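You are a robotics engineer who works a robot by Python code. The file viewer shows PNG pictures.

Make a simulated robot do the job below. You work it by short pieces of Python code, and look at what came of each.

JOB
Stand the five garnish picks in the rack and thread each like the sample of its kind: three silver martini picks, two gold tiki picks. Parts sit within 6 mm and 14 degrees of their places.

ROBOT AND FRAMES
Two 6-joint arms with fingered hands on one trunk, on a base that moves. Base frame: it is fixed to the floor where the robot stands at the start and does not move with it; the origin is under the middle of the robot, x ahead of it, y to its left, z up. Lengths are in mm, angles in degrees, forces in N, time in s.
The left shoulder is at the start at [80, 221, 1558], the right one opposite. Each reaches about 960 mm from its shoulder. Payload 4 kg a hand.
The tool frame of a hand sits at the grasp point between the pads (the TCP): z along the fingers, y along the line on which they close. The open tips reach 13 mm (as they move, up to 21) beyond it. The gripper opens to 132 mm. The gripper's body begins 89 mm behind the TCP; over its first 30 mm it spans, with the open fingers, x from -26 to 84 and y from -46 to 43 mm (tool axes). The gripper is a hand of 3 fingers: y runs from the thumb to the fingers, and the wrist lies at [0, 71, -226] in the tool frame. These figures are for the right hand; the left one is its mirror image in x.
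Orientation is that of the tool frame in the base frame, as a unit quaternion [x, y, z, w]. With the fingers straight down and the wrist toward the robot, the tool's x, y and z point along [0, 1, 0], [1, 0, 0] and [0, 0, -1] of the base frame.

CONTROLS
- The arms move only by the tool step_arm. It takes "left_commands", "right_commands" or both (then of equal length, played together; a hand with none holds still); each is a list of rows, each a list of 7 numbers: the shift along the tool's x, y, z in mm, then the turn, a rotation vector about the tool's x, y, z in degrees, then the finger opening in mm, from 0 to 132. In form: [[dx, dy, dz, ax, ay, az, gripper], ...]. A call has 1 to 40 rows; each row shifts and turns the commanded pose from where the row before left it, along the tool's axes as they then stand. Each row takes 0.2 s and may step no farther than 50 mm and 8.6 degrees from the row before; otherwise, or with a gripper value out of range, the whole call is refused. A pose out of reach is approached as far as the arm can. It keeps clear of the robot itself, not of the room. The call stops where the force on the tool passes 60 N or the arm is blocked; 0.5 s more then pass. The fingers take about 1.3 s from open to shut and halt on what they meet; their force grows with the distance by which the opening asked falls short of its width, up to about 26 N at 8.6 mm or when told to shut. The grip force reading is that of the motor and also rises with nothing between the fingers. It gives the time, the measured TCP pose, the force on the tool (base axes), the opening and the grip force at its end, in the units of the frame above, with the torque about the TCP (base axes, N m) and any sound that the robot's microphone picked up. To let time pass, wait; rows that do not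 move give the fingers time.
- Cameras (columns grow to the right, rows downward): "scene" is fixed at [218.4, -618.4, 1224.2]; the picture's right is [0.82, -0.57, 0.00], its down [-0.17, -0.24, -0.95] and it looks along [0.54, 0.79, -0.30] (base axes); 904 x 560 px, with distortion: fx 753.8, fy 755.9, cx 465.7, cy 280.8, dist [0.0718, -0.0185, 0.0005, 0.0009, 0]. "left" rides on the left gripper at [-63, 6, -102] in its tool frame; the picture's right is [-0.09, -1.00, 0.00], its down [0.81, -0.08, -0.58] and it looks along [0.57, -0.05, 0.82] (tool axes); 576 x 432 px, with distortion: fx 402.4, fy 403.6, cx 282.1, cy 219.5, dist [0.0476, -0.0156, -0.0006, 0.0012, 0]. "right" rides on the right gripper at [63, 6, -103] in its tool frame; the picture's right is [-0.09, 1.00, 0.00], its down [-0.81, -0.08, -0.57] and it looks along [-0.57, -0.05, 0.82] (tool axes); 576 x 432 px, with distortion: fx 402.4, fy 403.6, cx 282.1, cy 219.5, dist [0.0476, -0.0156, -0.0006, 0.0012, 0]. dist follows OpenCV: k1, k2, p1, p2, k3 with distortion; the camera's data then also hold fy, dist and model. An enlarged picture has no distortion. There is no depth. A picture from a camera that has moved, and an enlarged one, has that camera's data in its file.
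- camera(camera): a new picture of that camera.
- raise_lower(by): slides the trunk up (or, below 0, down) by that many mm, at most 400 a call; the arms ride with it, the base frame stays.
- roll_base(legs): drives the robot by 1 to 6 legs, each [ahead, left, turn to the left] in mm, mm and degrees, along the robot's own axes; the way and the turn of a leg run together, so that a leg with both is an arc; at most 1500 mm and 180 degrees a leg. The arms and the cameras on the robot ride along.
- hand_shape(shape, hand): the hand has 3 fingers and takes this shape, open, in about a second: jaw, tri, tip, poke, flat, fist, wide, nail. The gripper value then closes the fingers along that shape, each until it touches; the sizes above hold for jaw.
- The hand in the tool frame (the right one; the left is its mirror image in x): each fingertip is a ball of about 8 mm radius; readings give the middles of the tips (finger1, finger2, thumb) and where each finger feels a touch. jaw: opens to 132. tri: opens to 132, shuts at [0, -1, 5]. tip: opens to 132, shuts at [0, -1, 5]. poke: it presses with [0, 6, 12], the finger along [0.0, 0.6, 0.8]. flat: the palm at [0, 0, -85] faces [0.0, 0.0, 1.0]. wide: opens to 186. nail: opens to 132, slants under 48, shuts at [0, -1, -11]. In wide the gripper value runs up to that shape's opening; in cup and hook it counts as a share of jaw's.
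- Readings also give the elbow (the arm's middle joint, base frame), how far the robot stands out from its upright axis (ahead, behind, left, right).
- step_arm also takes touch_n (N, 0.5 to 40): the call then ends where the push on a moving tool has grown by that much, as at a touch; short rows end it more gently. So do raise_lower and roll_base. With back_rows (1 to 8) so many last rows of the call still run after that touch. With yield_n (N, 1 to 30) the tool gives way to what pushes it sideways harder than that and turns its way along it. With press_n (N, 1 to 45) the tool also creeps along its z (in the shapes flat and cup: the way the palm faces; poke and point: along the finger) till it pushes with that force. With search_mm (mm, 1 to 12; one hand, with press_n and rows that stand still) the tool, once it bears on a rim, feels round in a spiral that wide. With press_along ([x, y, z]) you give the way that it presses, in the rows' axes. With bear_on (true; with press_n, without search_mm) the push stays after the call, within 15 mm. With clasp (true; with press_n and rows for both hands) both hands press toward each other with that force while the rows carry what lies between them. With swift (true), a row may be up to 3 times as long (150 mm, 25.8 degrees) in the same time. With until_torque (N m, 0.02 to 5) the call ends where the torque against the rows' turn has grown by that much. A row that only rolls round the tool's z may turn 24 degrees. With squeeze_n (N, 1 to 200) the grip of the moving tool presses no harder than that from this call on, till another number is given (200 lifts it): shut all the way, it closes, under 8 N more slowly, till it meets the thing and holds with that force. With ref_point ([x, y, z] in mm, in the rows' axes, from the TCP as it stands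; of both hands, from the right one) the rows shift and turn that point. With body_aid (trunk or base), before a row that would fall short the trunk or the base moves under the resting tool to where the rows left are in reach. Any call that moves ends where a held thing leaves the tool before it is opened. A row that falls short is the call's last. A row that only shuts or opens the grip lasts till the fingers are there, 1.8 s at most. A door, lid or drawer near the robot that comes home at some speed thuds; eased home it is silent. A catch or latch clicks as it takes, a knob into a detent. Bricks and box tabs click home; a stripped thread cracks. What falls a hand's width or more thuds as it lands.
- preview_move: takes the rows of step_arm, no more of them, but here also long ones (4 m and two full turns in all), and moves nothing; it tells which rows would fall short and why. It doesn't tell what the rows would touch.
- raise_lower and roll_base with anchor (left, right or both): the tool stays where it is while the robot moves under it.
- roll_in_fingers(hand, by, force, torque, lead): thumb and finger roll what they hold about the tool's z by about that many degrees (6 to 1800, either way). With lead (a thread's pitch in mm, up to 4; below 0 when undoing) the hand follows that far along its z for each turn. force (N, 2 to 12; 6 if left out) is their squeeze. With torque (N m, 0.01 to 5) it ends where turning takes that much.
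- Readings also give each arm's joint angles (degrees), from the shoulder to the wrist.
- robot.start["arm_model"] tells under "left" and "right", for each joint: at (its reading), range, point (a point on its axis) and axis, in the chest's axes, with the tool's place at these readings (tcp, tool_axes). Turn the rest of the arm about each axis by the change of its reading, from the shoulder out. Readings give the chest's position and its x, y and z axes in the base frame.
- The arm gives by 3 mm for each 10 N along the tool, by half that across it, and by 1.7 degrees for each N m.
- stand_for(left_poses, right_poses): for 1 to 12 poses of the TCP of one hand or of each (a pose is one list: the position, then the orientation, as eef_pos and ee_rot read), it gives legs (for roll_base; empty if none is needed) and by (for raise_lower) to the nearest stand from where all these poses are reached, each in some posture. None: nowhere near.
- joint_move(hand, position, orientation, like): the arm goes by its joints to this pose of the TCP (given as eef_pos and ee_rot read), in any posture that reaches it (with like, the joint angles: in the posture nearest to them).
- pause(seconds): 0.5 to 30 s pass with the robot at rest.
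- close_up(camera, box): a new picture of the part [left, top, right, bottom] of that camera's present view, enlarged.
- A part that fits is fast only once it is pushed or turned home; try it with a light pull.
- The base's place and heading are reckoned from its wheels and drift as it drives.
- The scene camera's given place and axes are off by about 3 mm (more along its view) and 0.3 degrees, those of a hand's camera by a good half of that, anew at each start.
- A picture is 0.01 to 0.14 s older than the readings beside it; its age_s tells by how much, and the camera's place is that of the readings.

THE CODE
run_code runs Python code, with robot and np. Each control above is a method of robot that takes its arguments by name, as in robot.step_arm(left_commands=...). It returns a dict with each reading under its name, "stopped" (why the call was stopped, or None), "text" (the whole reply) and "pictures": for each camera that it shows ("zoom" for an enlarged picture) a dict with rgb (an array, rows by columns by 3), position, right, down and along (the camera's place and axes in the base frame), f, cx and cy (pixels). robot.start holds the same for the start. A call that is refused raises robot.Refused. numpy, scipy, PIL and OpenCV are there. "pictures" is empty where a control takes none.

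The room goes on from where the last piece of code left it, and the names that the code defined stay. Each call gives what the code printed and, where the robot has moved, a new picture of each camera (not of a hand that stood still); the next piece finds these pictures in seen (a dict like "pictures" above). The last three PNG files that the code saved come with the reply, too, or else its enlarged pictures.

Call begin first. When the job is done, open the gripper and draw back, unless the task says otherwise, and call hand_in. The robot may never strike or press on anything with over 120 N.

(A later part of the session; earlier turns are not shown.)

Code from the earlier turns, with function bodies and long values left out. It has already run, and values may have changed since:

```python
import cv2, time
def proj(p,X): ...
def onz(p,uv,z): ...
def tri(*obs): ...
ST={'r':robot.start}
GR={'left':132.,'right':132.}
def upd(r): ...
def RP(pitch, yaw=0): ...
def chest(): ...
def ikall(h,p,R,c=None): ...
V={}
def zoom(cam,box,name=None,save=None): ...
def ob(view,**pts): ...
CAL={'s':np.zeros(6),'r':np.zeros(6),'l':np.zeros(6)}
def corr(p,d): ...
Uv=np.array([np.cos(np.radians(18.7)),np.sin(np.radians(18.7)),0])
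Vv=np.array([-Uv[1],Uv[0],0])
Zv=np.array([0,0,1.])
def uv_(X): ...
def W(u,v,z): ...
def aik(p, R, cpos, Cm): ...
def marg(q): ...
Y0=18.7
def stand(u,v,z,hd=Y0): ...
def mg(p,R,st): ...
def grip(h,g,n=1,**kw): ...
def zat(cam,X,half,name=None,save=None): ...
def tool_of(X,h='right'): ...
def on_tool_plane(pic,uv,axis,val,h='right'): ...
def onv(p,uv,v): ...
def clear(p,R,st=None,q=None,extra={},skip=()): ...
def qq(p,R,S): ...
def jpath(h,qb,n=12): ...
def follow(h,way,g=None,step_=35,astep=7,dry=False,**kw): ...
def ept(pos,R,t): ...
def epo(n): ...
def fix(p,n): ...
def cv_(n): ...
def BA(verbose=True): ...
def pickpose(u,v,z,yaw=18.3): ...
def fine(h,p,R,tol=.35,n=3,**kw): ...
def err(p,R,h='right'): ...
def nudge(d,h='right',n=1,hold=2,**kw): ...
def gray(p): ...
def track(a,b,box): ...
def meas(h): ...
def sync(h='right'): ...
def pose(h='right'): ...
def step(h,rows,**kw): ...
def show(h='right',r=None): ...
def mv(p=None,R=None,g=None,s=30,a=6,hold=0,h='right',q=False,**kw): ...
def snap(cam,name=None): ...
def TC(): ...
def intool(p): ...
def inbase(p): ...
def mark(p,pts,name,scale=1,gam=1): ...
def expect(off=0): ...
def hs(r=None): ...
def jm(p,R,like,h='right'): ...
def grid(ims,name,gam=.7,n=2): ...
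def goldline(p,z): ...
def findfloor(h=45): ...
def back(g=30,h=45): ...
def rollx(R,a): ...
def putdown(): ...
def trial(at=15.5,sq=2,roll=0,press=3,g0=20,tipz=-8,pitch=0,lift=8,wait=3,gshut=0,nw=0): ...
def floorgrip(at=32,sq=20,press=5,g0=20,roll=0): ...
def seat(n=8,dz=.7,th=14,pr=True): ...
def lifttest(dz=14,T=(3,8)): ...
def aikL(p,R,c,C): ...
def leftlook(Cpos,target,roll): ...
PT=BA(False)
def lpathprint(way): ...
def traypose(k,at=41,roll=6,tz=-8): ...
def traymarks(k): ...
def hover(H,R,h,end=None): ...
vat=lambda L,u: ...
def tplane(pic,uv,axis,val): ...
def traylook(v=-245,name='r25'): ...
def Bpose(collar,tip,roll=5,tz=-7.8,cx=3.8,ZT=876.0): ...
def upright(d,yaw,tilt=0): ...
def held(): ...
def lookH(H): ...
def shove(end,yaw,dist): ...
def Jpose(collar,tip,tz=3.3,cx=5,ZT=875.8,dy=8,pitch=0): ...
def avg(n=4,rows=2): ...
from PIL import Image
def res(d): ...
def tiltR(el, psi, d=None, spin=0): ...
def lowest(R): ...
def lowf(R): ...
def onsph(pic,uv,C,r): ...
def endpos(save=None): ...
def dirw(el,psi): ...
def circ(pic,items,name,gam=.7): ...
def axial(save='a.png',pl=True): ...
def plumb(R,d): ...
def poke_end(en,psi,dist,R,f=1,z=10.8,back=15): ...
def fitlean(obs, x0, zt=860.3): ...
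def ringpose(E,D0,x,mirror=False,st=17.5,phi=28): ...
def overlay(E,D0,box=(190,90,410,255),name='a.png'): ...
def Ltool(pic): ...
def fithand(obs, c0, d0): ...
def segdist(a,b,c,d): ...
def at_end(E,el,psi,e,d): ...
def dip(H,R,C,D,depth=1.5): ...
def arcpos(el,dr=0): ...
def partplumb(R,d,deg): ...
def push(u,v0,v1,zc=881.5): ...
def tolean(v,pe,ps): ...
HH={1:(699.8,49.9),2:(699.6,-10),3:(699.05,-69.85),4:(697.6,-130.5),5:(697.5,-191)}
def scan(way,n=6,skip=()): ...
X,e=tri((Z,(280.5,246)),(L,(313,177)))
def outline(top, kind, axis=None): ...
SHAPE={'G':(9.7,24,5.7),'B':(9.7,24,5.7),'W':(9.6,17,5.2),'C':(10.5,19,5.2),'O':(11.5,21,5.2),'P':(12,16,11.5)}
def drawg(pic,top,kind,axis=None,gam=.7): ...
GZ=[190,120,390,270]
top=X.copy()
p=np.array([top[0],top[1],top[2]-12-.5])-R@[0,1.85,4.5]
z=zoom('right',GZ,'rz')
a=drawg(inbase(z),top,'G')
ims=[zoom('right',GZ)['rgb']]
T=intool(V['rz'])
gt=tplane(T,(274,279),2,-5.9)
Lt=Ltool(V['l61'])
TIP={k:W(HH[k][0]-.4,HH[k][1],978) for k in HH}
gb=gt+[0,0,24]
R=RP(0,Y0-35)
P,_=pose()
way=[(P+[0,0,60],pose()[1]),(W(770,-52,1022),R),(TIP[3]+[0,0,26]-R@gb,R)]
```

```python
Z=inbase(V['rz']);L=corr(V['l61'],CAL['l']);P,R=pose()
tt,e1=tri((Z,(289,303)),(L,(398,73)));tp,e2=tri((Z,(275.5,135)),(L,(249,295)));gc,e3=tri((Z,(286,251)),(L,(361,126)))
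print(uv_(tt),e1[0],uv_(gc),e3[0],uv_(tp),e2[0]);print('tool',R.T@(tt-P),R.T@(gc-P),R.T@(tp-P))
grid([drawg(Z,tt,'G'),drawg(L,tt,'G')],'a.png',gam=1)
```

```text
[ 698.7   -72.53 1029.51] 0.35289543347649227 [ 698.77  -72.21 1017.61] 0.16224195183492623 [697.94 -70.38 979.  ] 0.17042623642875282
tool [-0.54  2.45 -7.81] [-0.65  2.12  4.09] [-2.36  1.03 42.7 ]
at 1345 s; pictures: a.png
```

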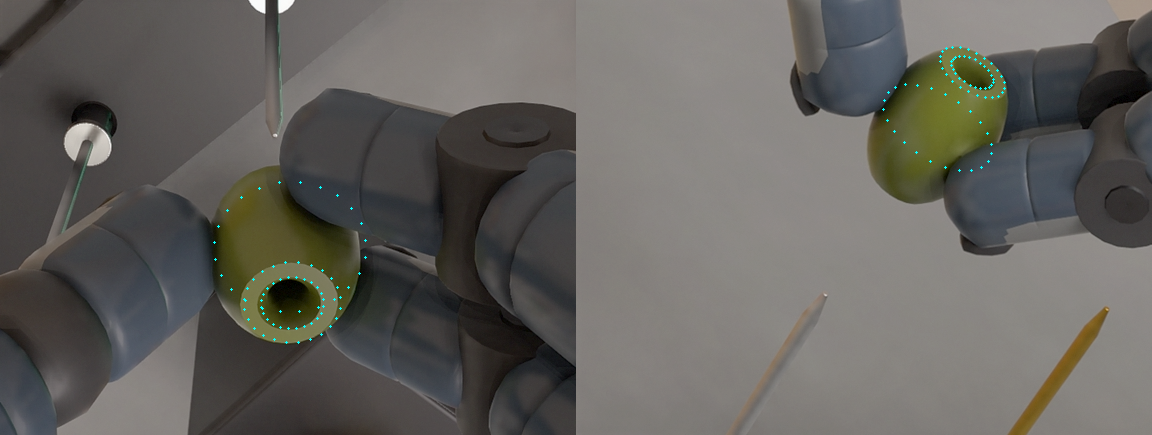

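```python
bot=2*gc-tt;gb=R.T@(bot-P)
mv(tp+[0,0,5]-R@gb,R,s=6,hold=2,q=True);ims=[zat('left',tp+[0,0,8],28)['rgb']]
r=mv(tp+[0,0,-10]-R@gb,R,s=1.5,hold=2,touch_n=1.8);hs();ims.append(zat('left',tp+[0,0,0],28)['rgb'])
if not r['stopped']:
    r=mv(tp+[0,0,-30]-R@gb,R,s=2.5,hold=2,touch_n=1.8);hs();ims.append(zat('left',tp+[0,0,-15],28)['rgb']);ims.append(zoom('right',GZ)['rgb'])
grid(ims,'a.png')
```

```text
t 1349.0 uvz [699.85 -69.1  984.99] read- [1.33 1.31 0.01] 0.1deg F [0.06, 0.06, -0.32] w 11.0 gf 3.2 J [-34.  35.  86.  13. -83. 163.]  []
w 11.0 gf 3.2 tips [[11.8, 10.1, 5.1], [-11.5, 13.8, 5.8], [0.3, -15.1, 4.3]] touch [[5.7, 7.6, 5.7], [-7.9, 7.6, 6.0], [-0.3, -7.9, 5.0]] F [0.06, 0.06, -0.32] 
t 1351.4 uvz [699.78 -69.33 965.11] read- [0.89 0.02 0.69] 0.1deg F [-0.09, -0.44, -0.23] w 11.1 gf 3.1 J [-34.  34.  85.  13. -80. 162.]  []
w 11.1 gf 3.1 tips [[11.8, 10.1, 5.1], [-11.5, 13.8, 5.8], [0.3, -15.1, 4.3]] touch [[6.2, 7.2, 4.9], [-7.9, 8.5, 5.6], [-0.3, -7.9, 5.0]] F [-0.09, -0.44, -0.23]
at 1351 s; pictures: scene, right, a.png
```

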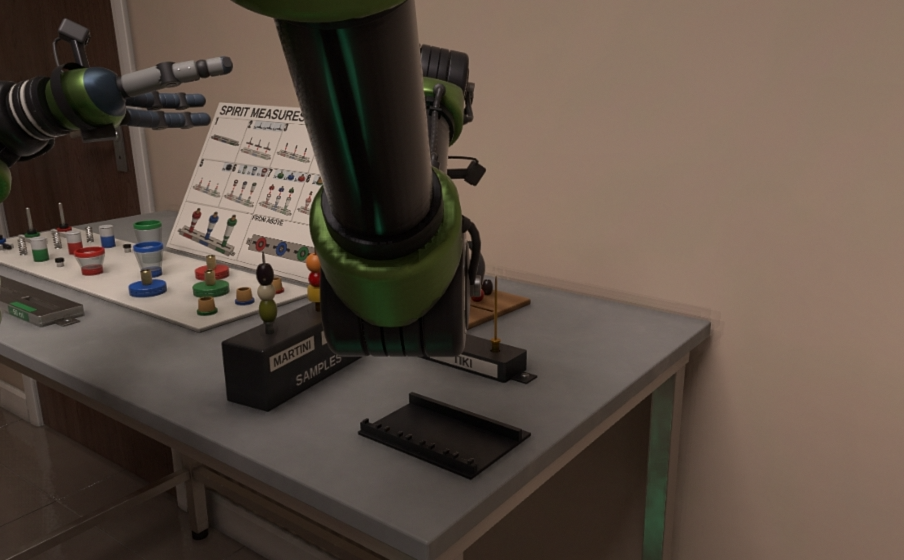

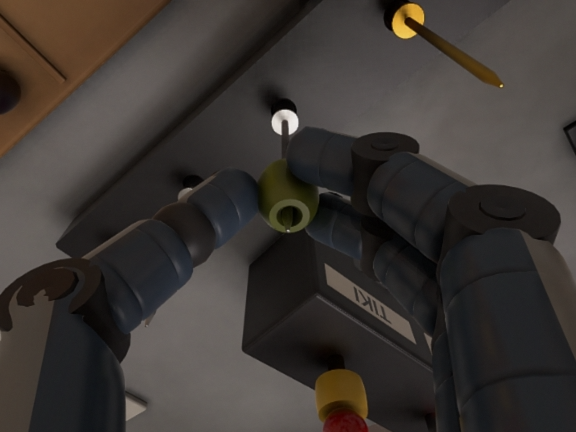

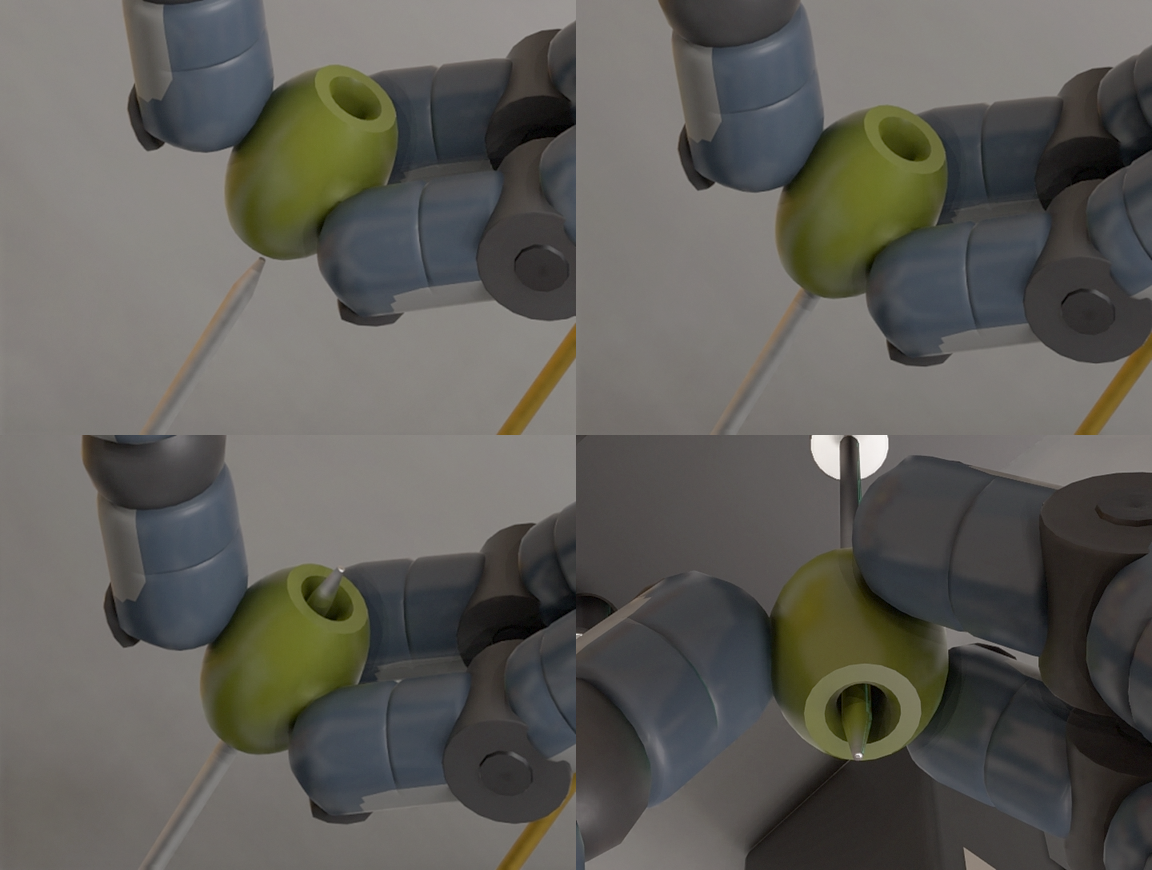

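```python
p=tp+[0,0,-76.5]-R@gb;scan([(p,R)],skip=('pick3',))
r=mv(p,R,s=4,hold=2,touch_n=2);hs();ims=[zat('left',tp+[0,0,-65],28)['rgb']]
step('right',[[0,0,0,0,0,0,18]]*2);step('right',[[0,0,0,0,0,0,23]]*2);hs();ims.append(zat('left',tp+[0,0,-65],28)['rgb'])
mv(pose()[0]+[0,0,100],s=12,touch_n=2.5);ims.append(zat('left',tp+[0,0,-65],28)['rgb'])
grid(ims,'a.png')
```

```text
[700. -69. 918.] (6, 'pick4', 2) margin 10
t 1354.4 uvz [699.76 -69.29 918.49] read- [0.79 0.24 0.01] 0.1deg F [0.18, 0.1, -0.19] w 11.1 gf 3.0 J [-34.  31.  80.  13. -74. 161.]  []
w 11.1 gf 3.0 tips [[11.8, 10.1, 5.1], [-11.6, 13.7, 5.7], [0.3, -15.1, 4.3]] touch [[5.8, 7.6, 5.3], [-8.1, 8.5, 5.9], [1.1, -8.2, 4.9]] F [0.18, 0.1, -0.19] 
w 23.2 gf 0.1 tips [[12.5, 19.1, 4.5], [-11.7, 18.3, 5.2], [-0.2, -20.8, 3.7]] touch None F [0.04, 0.15, 0.05] 
t 1361.3 uvz [ 699.29  -69.14 1018.93] read- [-0.7   0.22  0.67] 0.1deg F [0.4, -0.3, 0.1] w 23.1 gf 0.0 J [-34.  37.  88.  13. -87. 164.]  []
at 1361 s; pictures: scene, right, a.png
```

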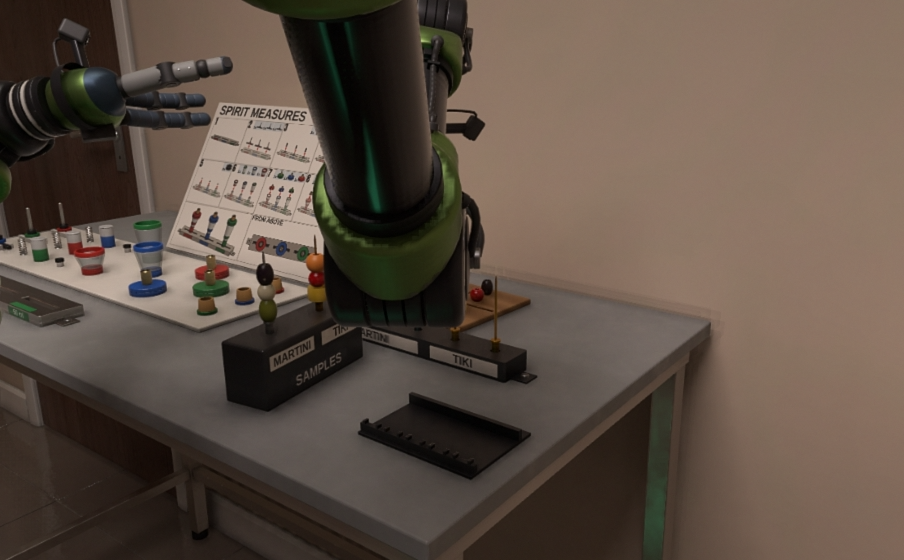

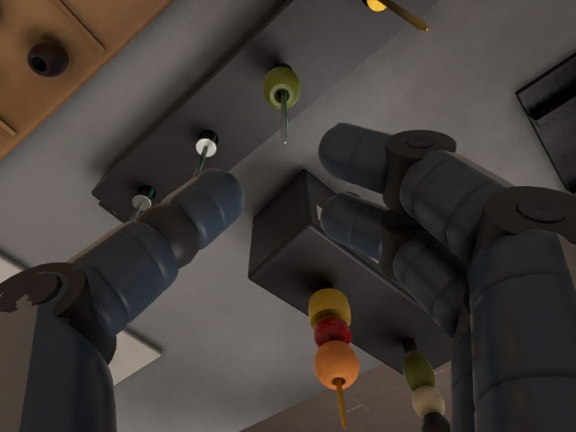

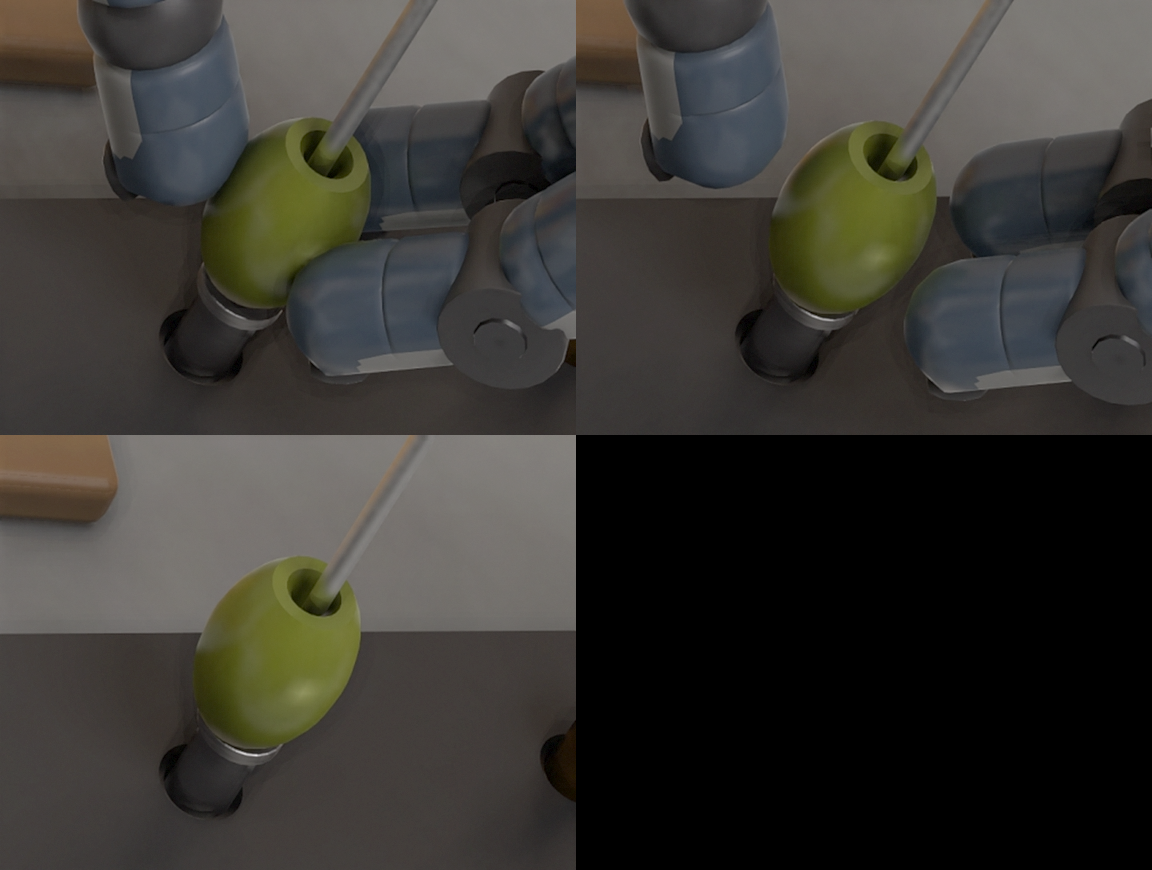

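```python
from scipy import ndimage as ndi
def findring(pic,guess,kind,rng=5,axis=None):
    # search in the plane through guess, square to the axis, for the countersink edge and the top rim
    axis=Zv if axis is None else np.array(axis,float);a=np.cross(axis,[1,.3,0]);a/=np.linalg.norm(a);b=np.cross(axis,a)
    im=np.log(ndi.gaussian_filter(pic['rgb'].astype(float),(1,1,0))+8);t=np.linspace(0,2*np.pi,60,endpoint=False)[:,None];U=a*np.cos(t)+b*np.sin(t)
    def score(c):
        s=0
        for r,w in ((3.7,1.),(SHAPE[kind][2],.5)):
            qi,qo=proj(pic,c+U*(r-.3)),proj(pic,c+U*(r+.3))
            d=np.array([ndi.map_coordinates(im[...,k],qo.T[::-1],order=1,mode='nearest')-ndi.map_coordinates(im[...,k],qi.T[::-1],order=1,mode='nearest') for k in range(3)])
            s+=w*np.mean(np.sqrt(np.minimum(np.linalg.norm(d,axis=0),1)))
        return s
    best=np.array(guess,float)
    for st,n in ((.35,int(rng/.35)),(.1,4)):
        C_=[best+a*i*st+b*j*st for i in range(-n,n+1) for j in range(-n,n+1)];sc=[score(c) for c in C_];best=C_[int(np.argmax(sc))]
    return best,round(max(sc),2)
ZB=870.
def GY(kind):
    rho=SHAPE[kind][0]+8;f=np.sqrt(rho*rho-144);S_=f+rho;return S_/2-.5-f,S_-15.8   # centre y in the tool, width at contact
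def GH(kind): return max(SHAPE[kind][1]/2,10.8)                                      # height of the tip centres over the board
def over(name,yaw,via=()):
    kind=name[0];R=RP(0,Y0+yaw);g=PT[name];p=np.array([g[0],g[1],ZB+GH(kind)+4.7+32])-R@[0,GY(kind)[0],0];P,R0=pose()
    way=list(via)+[(np.array([p[0],p[1],max(P[2],p[2])]),R),(p,R)];scan(way)
    follow('right',way,g=GY(kind)[1]+12,step_=20,astep=5);nudge([0,0,0],hold=3)
    top=np.array([g[0],g[1],ZB+SHAPE[kind][1]]);Z=inbase(zat('right',top,24,'rz'));top,sc=findring(Z,top,kind,7);print(name,'top',uv_(top),sc)
    return top,drawg(Z,top,kind)
top,im=over('P2',-35);Image.fromarray(im).save('a.png');zat('left',top-[0,0,6],35,'l61','b.png');
```

```text
[ 816.  -41. 1019.] (38, 'pick3', 1) margin 10
[816. -41. 918.] (24, 'board', 0) margin 17
t 1364.5 uvz [817.17 -40.33 917.34] read- [ 1.21  0.97 -0.24] 0.1deg F [-0.1, -0.9, 0.0] w 32.2 gf 0.0 J [-30.  55.  37.  18. -56. 151.]  []
P2 top [815.48 -43.   886.  ] 1.25
at 1365 s; pictures: scene, right, a.png, b.png
```

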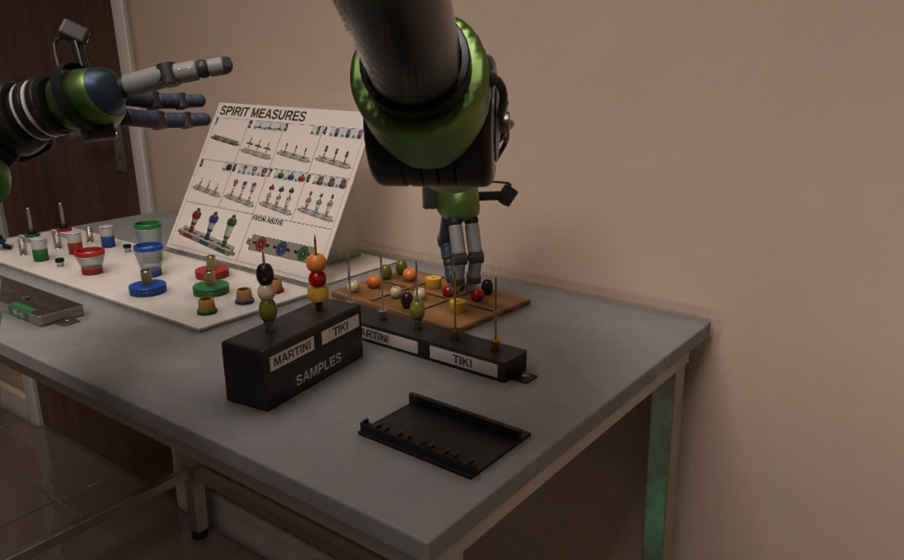

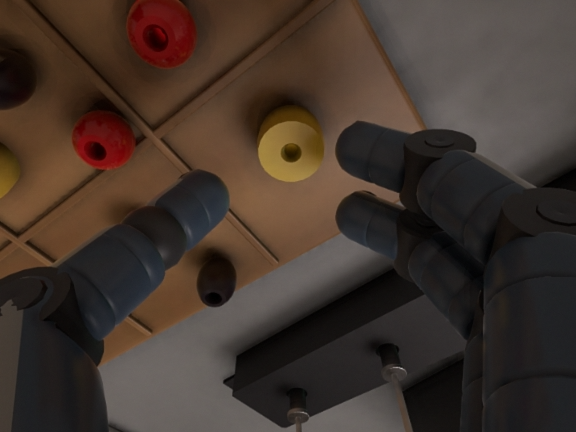

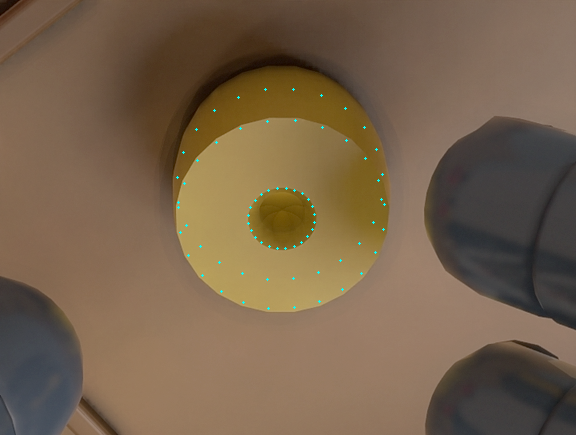

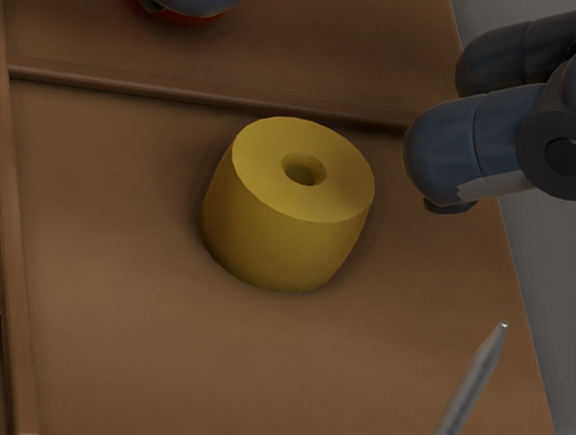

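```python
SHAPE['P']=(12.4,16,11.6)
def place_on(top,kind,dz=0):
    R=pose()[1];y,w=GY(kind);p=np.array([top[0],top[1],ZB+GH(kind)+4.7+dz])-R@[0,y,0]
    step('right',[[0,0,0,0,0,0,w+10]]*1) if abs(GR['right']-w-10)>=3 else None
    mv(p+[0,0,10],R,s=6,hold=1,q=True,touch_n=2.2)
    r=mv(p,R,s=2,hold=3,touch_n=1.8,q=True)
    if r['stopped'] or r.get('right_touch'): hs();return None
    Z=inbase(zoom('right',GZ,'rz'));t2,sc=findring(Z,top,kind,3);d=t2-top;print('recentre',np.round(uv_(d),1),sc)
    if np.linalg.norm(d)>.35: nudge(d,hold=3)
    return t2
def clamp(kind,sq=3):
    w=GY(kind)[1];ims=[zoom('right',GZ)['rgb']]
    step('right',[[0,0,0,0,0,0,w+3.5]]*2,squeeze_n=sq)
    step('right',[[0,0,0,0,0,0,0]]*4,squeeze_n=sq);hs();ims.append(zoom('right',GZ)['rgb'])
    nudge([0,0,3],n=2,hold=2);hs();ims.append(zoom('right',GZ)['rgb'])
    upd(robot.pause(seconds=2));hs();ims.append(zoom('right',GZ,'rz')['rgb']);grid(ims,'a.png')
    t=ST['r'].get('right_touch');return bool(t) and all(x is not None for x in t)
t2=place_on(top,'P')
if t2 is not None: print(clamp('P'));zat('left',top-[0,0,6],35,'l61','b.png')
```

```text
recentre [ 1. -0.  0.] 1.24
w 17.6 gf 3.1 tips [[11.6, 15.9, 5.3], [-11.7, 16.5, 5.0], [0.0, -16.9, 4.4]] touch [[5.0, 11.4, 4.5], [-7.5, 12.3, 5.3], [0.9, -8.4, 5.0]] F [-0.11, 0.06, 0.13] 
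w 17.9 gf 3.2 tips [[11.6, 15.9, 5.3], [-11.7, 16.5, 5.0], [0.0, -16.9, 4.4]] touch [[5.8, 11.7, 4.6], [-7.1, 12.3, 4.5], [1.4, -8.9, 3.8]] F [0.27, -0.33, -0.03] 
w 17.9 gf 3.1 tips [[11.6, 15.9, 5.3], [-11.7, 16.5, 5.0], [0.0, -16.9, 4.4]] touch [[6.1, 12.1, 5.2], [-7.6, 12.4, 4.9], [1.2, -9.7, 4.2]] F [0.03, -0.06, -0.05] 
True
at 1376 s; pictures: scene, right, a.png, b.png
```

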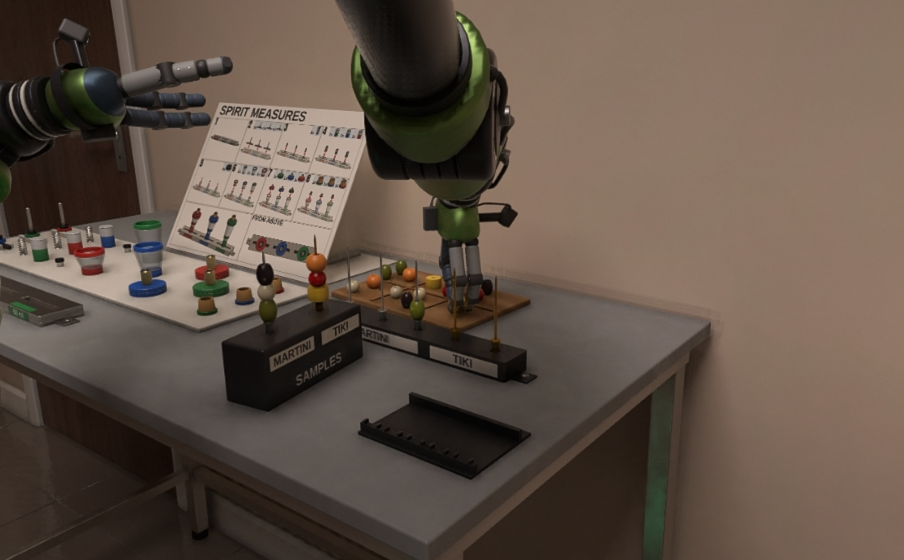

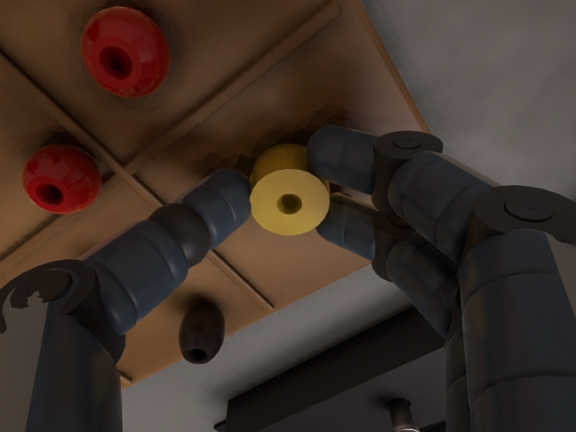

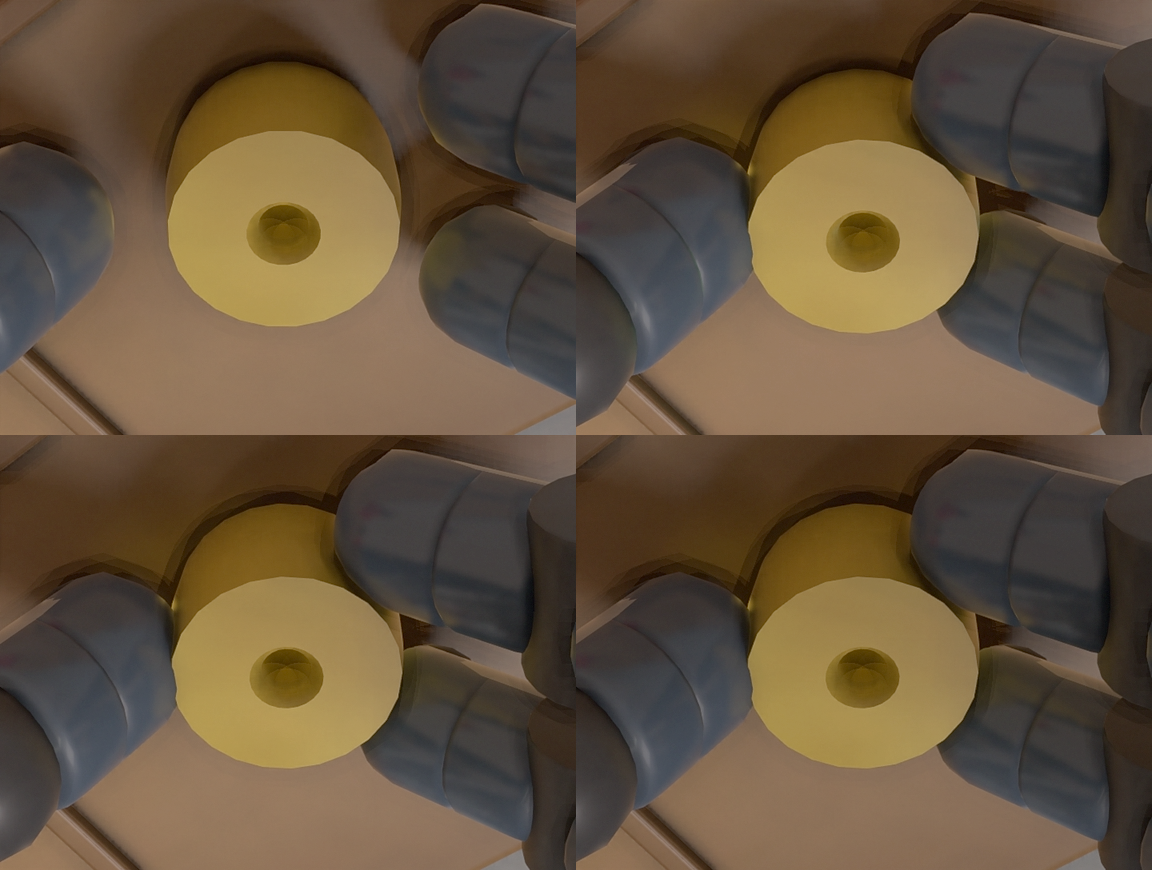

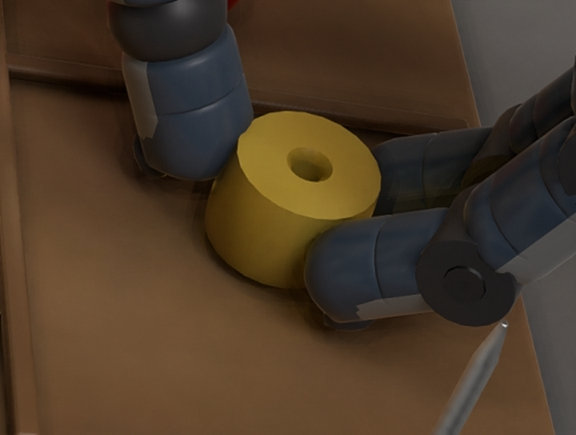

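```python
show('right');show('left');hs()
for c in ('left','right','scene'): snap(c,c[0]+'N')
Image.fromarray(V['lN']['rgb']).save('a.png');Image.fromarray(V['rN']['rgb']).save('b.png');Image.fromarray(V['sN']['rgb']).save('c.png')
```

```text
t 1376.0 uvz [817.45 -41.61 888.25] read- [-0.18 -0.12 -0.65] 0.2deg F [0.03, -0.06, -0.05] w 17.9 gf 3.1 J [-30.  56.  30.  20. -50. 148.]  []
t 1376.0 uvz [ 541.61   94.76 1180.58] read- [0.63 1.05 0.12] 0.1deg F [-0.02, -0.01, -0.12] w 131.2 gf 0.0 J [  54.   -7.  132.  119. -100.   55.]  []
w 17.9 gf 3.1 tips [[11.6, 15.9, 5.3], [-11.7, 16.5, 5.0], [0.0, -16.9, 4.4]] touch [[6.1, 12.1, 5.2], [-7.6, 12.4, 4.9], [1.2, -9.7, 4.2]] F [0.03, -0.06, -0.05]
at 1376 s; pictures: a.png, b.png, c.png
```

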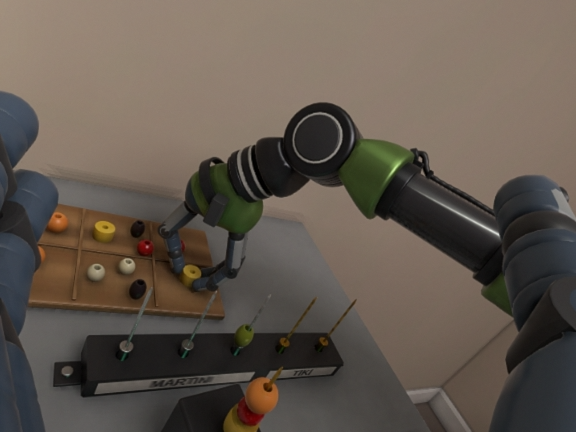

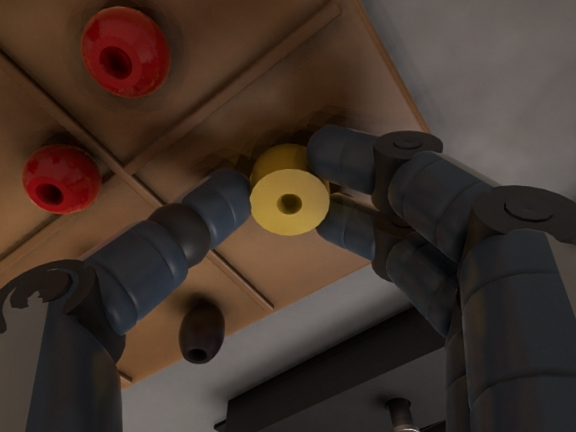

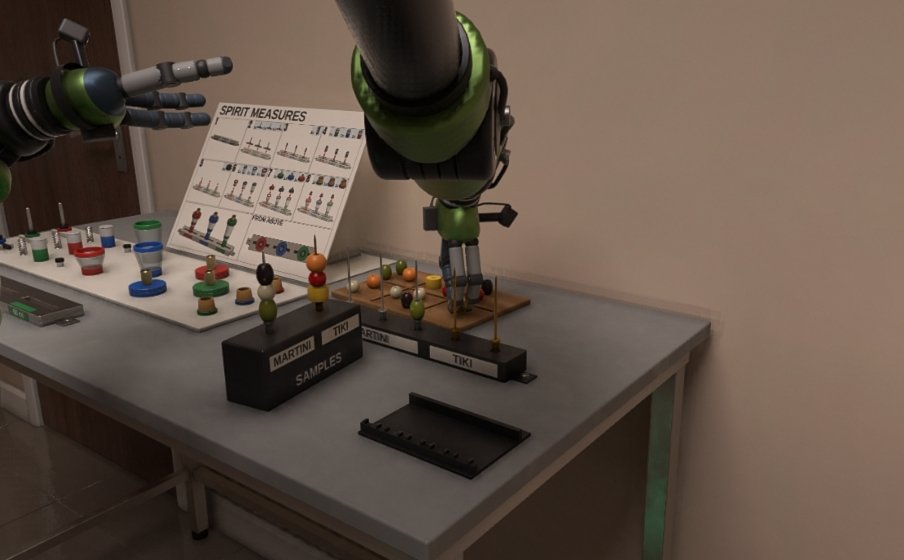

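```python
P,R=pose();k=5
tp=np.array([-1,2,-.5])
tgt=np.array([TIP[k][0],TIP[k][1],1018.])-R@[tp[0],tp[1],0]
way=[(P+[0,0,60],R),(np.array([P[0],P[1],1018.]),R),(tgt,R)]
scan(way)
follow('right',way,step_=12);nudge([0,0,0],hold=3);hs()
a=inbase(zoom('right',[150,90,430,300],'rz'));b=zat('left',TIP[k]+[0,0,18],40,'lz')
Image.fromarray(a['rgb']).save('a.png');Image.fromarray(b['rgb']).save('b.png')
P,R=pose();print(proj(a,TIP[k]),proj(a,P+R@tp),proj(corr(b,CAL['l']),TIP[k]),proj(corr(b,CAL['l']),P+R@tp))
```

```text
[817. -42. 948.] (4, 'board', 1) margin 20
[ 817.  -42. 1018.] (66, 'board', 1) margin 17
[ 699. -190. 1018.] (36, 'pick5', 1) margin 15
t 1382.8 uvz [ 699.48 -190.13 1017.6 ] read- [ 0.63 -0.29 -0.6 ] 0.1deg F [-0.2, 0.9, 0.7] w 18.1 gf 2.8 J [-22.  29. 102.  20. -95. 157.]  []
w 18.1 gf 3.0 tips [[11.6, 15.9, 5.3], [-11.7, 16.5, 5.0], [0.0, -16.9, 4.4]] touch [[5.9, 12.1, 5.2], [-7.3, 11.7, 5.4], [0.4, -9.5, 3.7]] F [-0.01, 0.24, 0.0] 
[284.26 118.32] [287.42 234.22] [239.05 285.74] [355.74 133.6 ]
at 1384 s; pictures: scene, right, a.png, b.png
```

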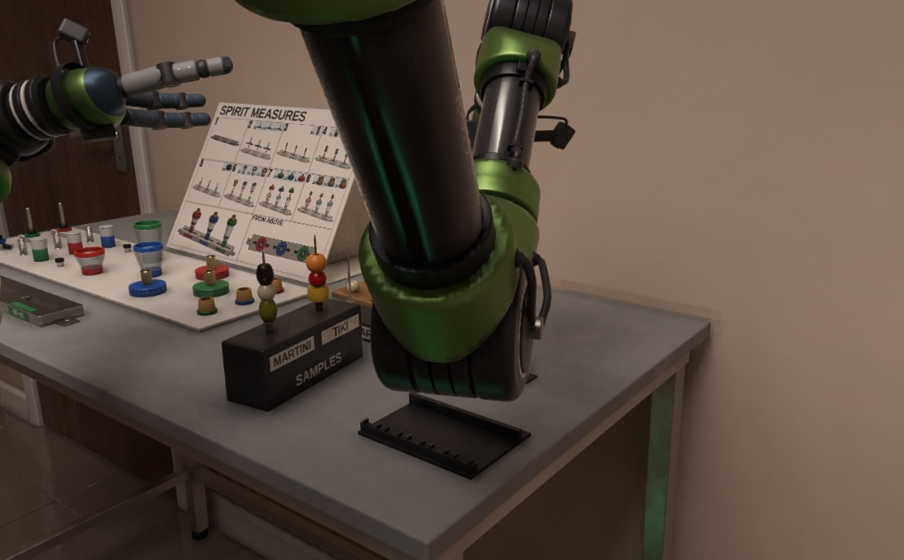

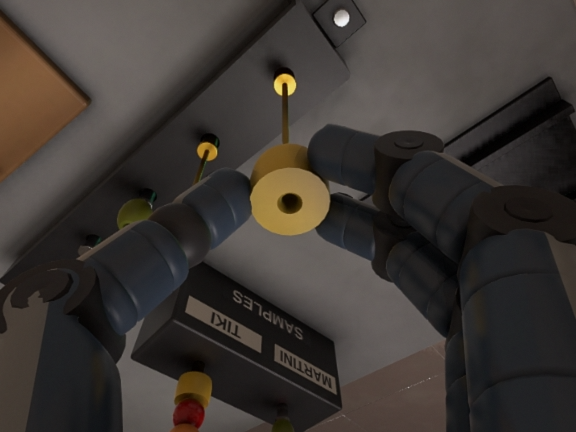

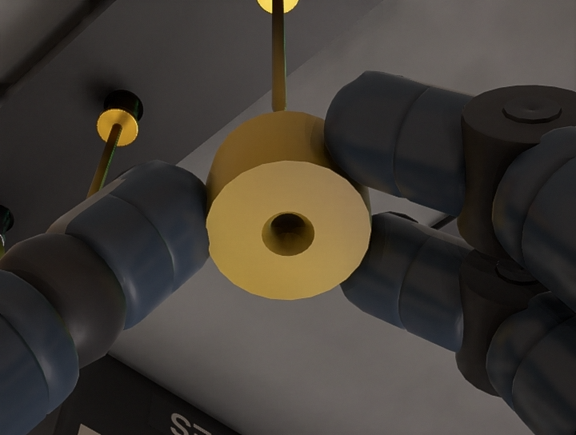

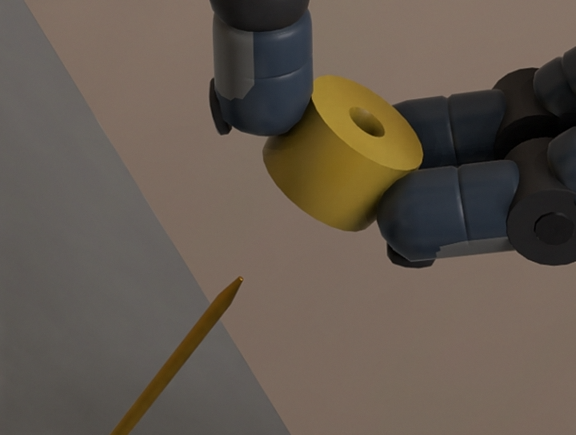

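```python
bl=corr(b,CAL['l'])
g,e=tri((a,(288,234)),(bl,(367,121)));t,e2=tri((a,(279,117)),(bl,(241,277)))
print(uv_(g),e,uv_(t),e2,uv_(t-g)); print(R.T@(g-P))
for z in (976,978,980,982): print(z,uv_(onz(a,(279,117),z)),uv_(onz(bl,(241,277),z)))
print(uv_(onz(a,(288,234),P[2]+.5)),uv_(onz(bl,(367,121),P[2]+.5)))
Image.fromarray(drawg(bl,g,'P')).save('a.png');Image.fromarray(drawg(a,g,'P')).save('b.png')
```

```text
[ 698.52 -192.46 1020.64] [0.3 0.3] [ 698.22 -190.97  979.36] [0.24 0.24] [ -0.3    1.49 -41.28]
[ 0.56  2.45 -3.04]
976 [ 697.21 -189.85  976.  ] [ 701.31 -195.79  976.  ]
978 [ 697.93 -190.43  978.  ] [ 699.37 -193.03  978.  ]
980 [ 698.65 -191.01  980.  ] [ 697.44 -190.27  980.  ]
982 [ 699.37 -191.59  982.  ] [ 695.5  -187.51  982.  ]
[ 697.49 -191.28 1018.1 ] [ 701.28 -196.93 1018.1 ]
at 1384 s; pictures: a.png, b.png
```

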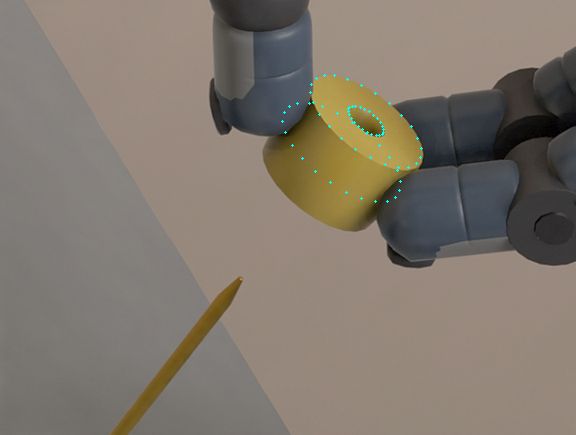

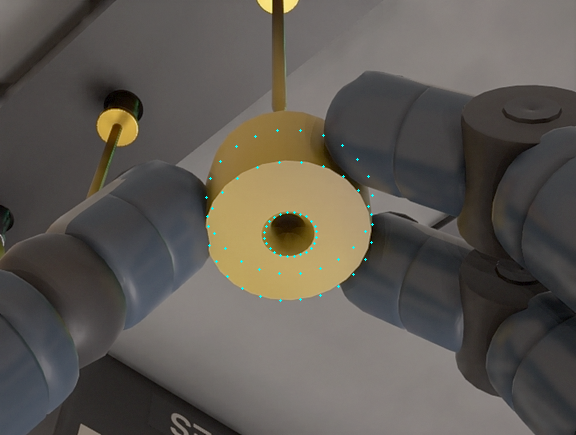

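```python
def drawrings(pic,rings,gam=.7):
    im=np.ascontiguousarray((255*(pic['rgb']/255.)**gam).astype('uint8'));t=np.linspace(0,2*np.pi,40,endpoint=False)[:,None]
    for c,r in rings:
        for q in proj(pic,c+r*(np.cos(t)*Uv+np.sin(t)*Vv)): cv2.circle(im,(int(round(q[0])),int(round(q[1]))),1,(0,255,255),-1)
    return im
rs=[(g,11.6),(g-[0,0,17],11.6)]
Image.fromarray(np.hstack([drawrings(bl,rs),drawrings(a,rs)])).save('a.png')
```

```text
at 1384 s; pictures: a.png
```

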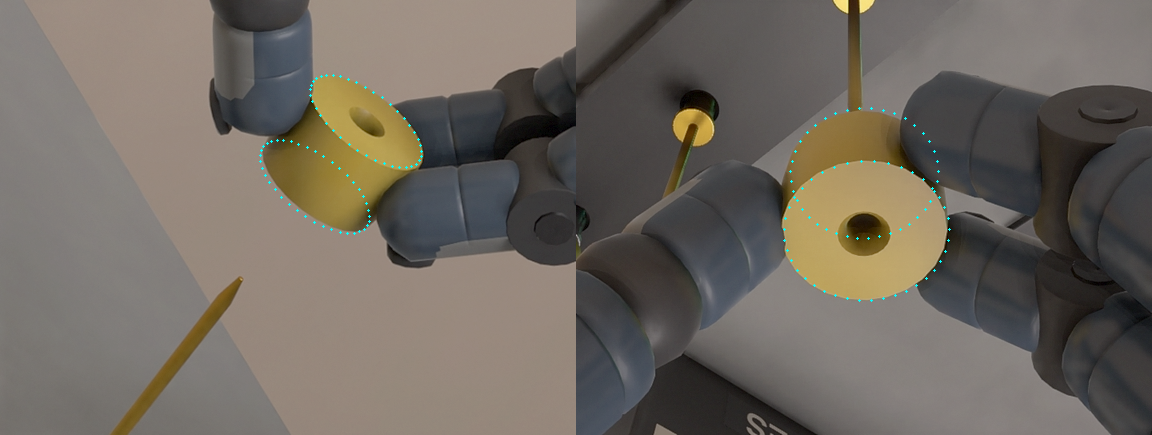

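```python
d=t-g;nudge([d[0],d[1],0],hold=2)
r=nudge([0,0,-21],n=4,hold=2);ims=[zat('left',TIP[k]+[0,0,8],35)['rgb']]
r=nudge([0,0,-13],n=7,hold=3,touch_n=1.8);hs();ims.append(zat('left',TIP[k]+[0,0,0],35)['rgb'])
if not r['stopped']:
    r=nudge([0,0,-16],n=6,hold=3,touch_n=1.8);hs();ims.append(zat('left',TIP[k]+[0,0,-10],35)['rgb'])
ims.append(zoom('right',GZ)['rgb']);grid(ims,'a.png');show()
```

```text
w 18.1 gf 3.3 tips [[11.6, 15.9, 5.3], [-11.7, 16.5, 5.0], [0.0, -16.9, 4.4]] touch [[5.5, 12.0, 4.9], [-7.5, 11.6, 5.3], [1.4, -8.1, 4.2]] F [0.09, -0.3, 0.26] 
w 18.1 gf 2.7 tips [[11.6, 15.9, 5.3], [-11.7, 16.5, 5.0], [0.0, -16.9, 4.4]] touch [[6.5, 12.0, 5.1], [-7.3, 11.4, 5.1], [1.5, -9.1, 4.1]] F [0.06, -0.22, -0.1] 
t 1390.3 uvz [ 699.37 -188.71  967.55] read- [-0.81 -0.02  0.35] 0.1deg F [0.06, -0.22, -0.1] w 18.1 gf 2.7 J [-22.  26.  99.  19. -89. 155.]  []
at 1390 s; pictures: scene, right, a.png
```

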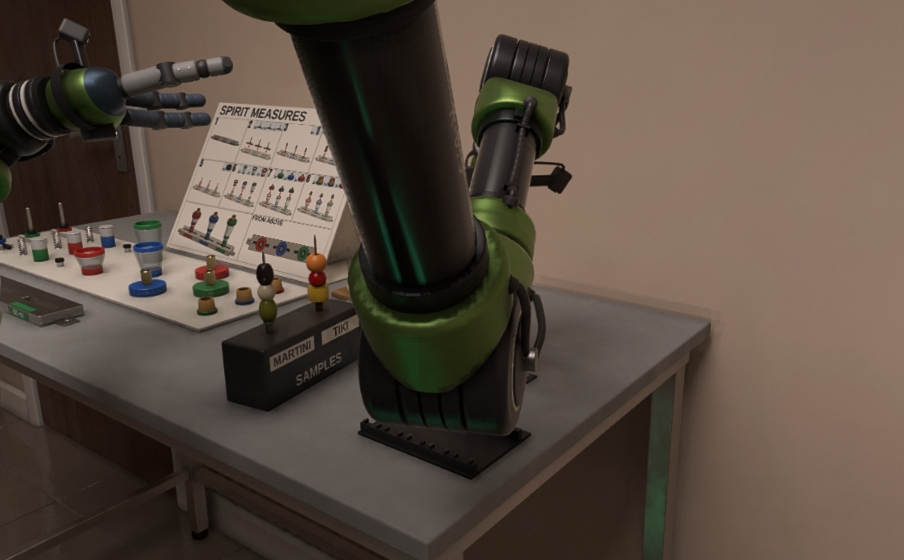

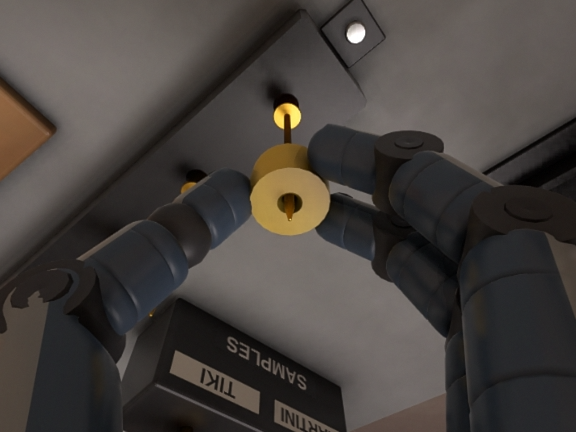

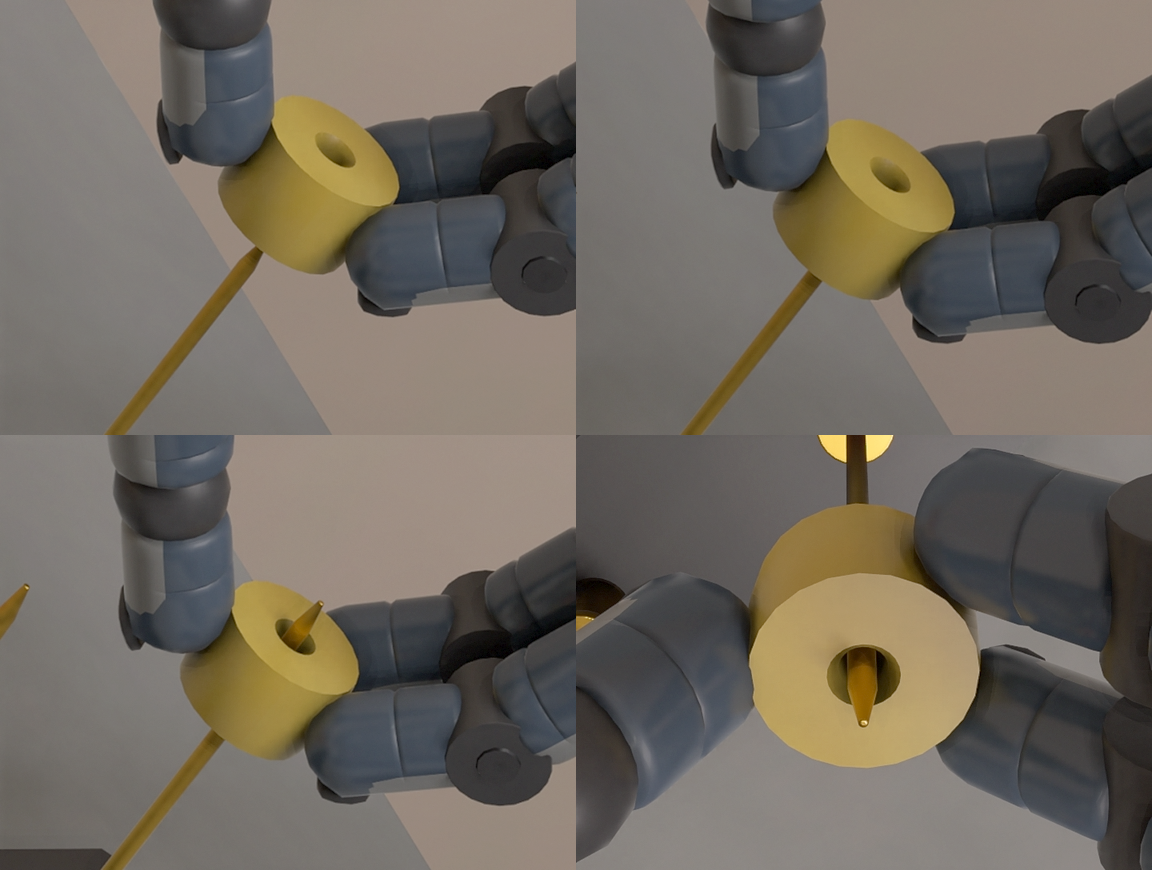

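```python
P,R=pose();scan([(P-[0,0,51],R)]);print(uv_(ST['r']['right_elbow']))
r=nudge([0,0,-51],n=13,hold=3,touch_n=1.8);hs();ims=[zoom('right',GZ)['rgb'],zat('left',TIP[k]+[0,0,-60],45)['rgb']]
if not r['stopped']:
    w=ST['r']['right_gripper_width']
    step('right',[[0,0,0,0,0,0,w+7]]*3);step('right',[[0,0,0,0,0,0,w+13]]*2);hs();ims.append(zoom('right',GZ)['rgb'])
    nudge([0,0,100],n=7,hold=2);ims.append(zat('left',TIP[k]+[0,0,-50],60)['rgb'])
grid(ims,'a.png');show()
```

```text
[ 699. -189.  917.] (10, 'pick5', 9) margin 18
[ 375.42 -370.21 1033.8 ]
w 18.1 gf 3.1 tips [[11.6, 15.9, 5.3], [-11.7, 16.5, 5.0], [0.0, -16.9, 4.4]] touch [[6.1, 11.0, 5.0], [-7.5, 11.7, 4.8], [1.0, -9.3, 3.8]] F [-0.06, 0.2, -0.05] 
w 31.1 gf 0.0 tips [[11.7, 24.1, 5.0], [-12.5, 23.1, 5.3], [0.1, -25.2, 3.9]] touch None F [-0.26, 0.11, 0.23] 
t 1397.9 uvz [ 699.58 -188.41 1016.22] read- [ 0.16  0.33 -0.62] 0.0deg F [-0.18, -0.12, -0.18] w 31.2 gf 0.0 J [-22.  29. 102.  20. -95. 157.]  []
at 1398 s; pictures: scene, right, a.png
```

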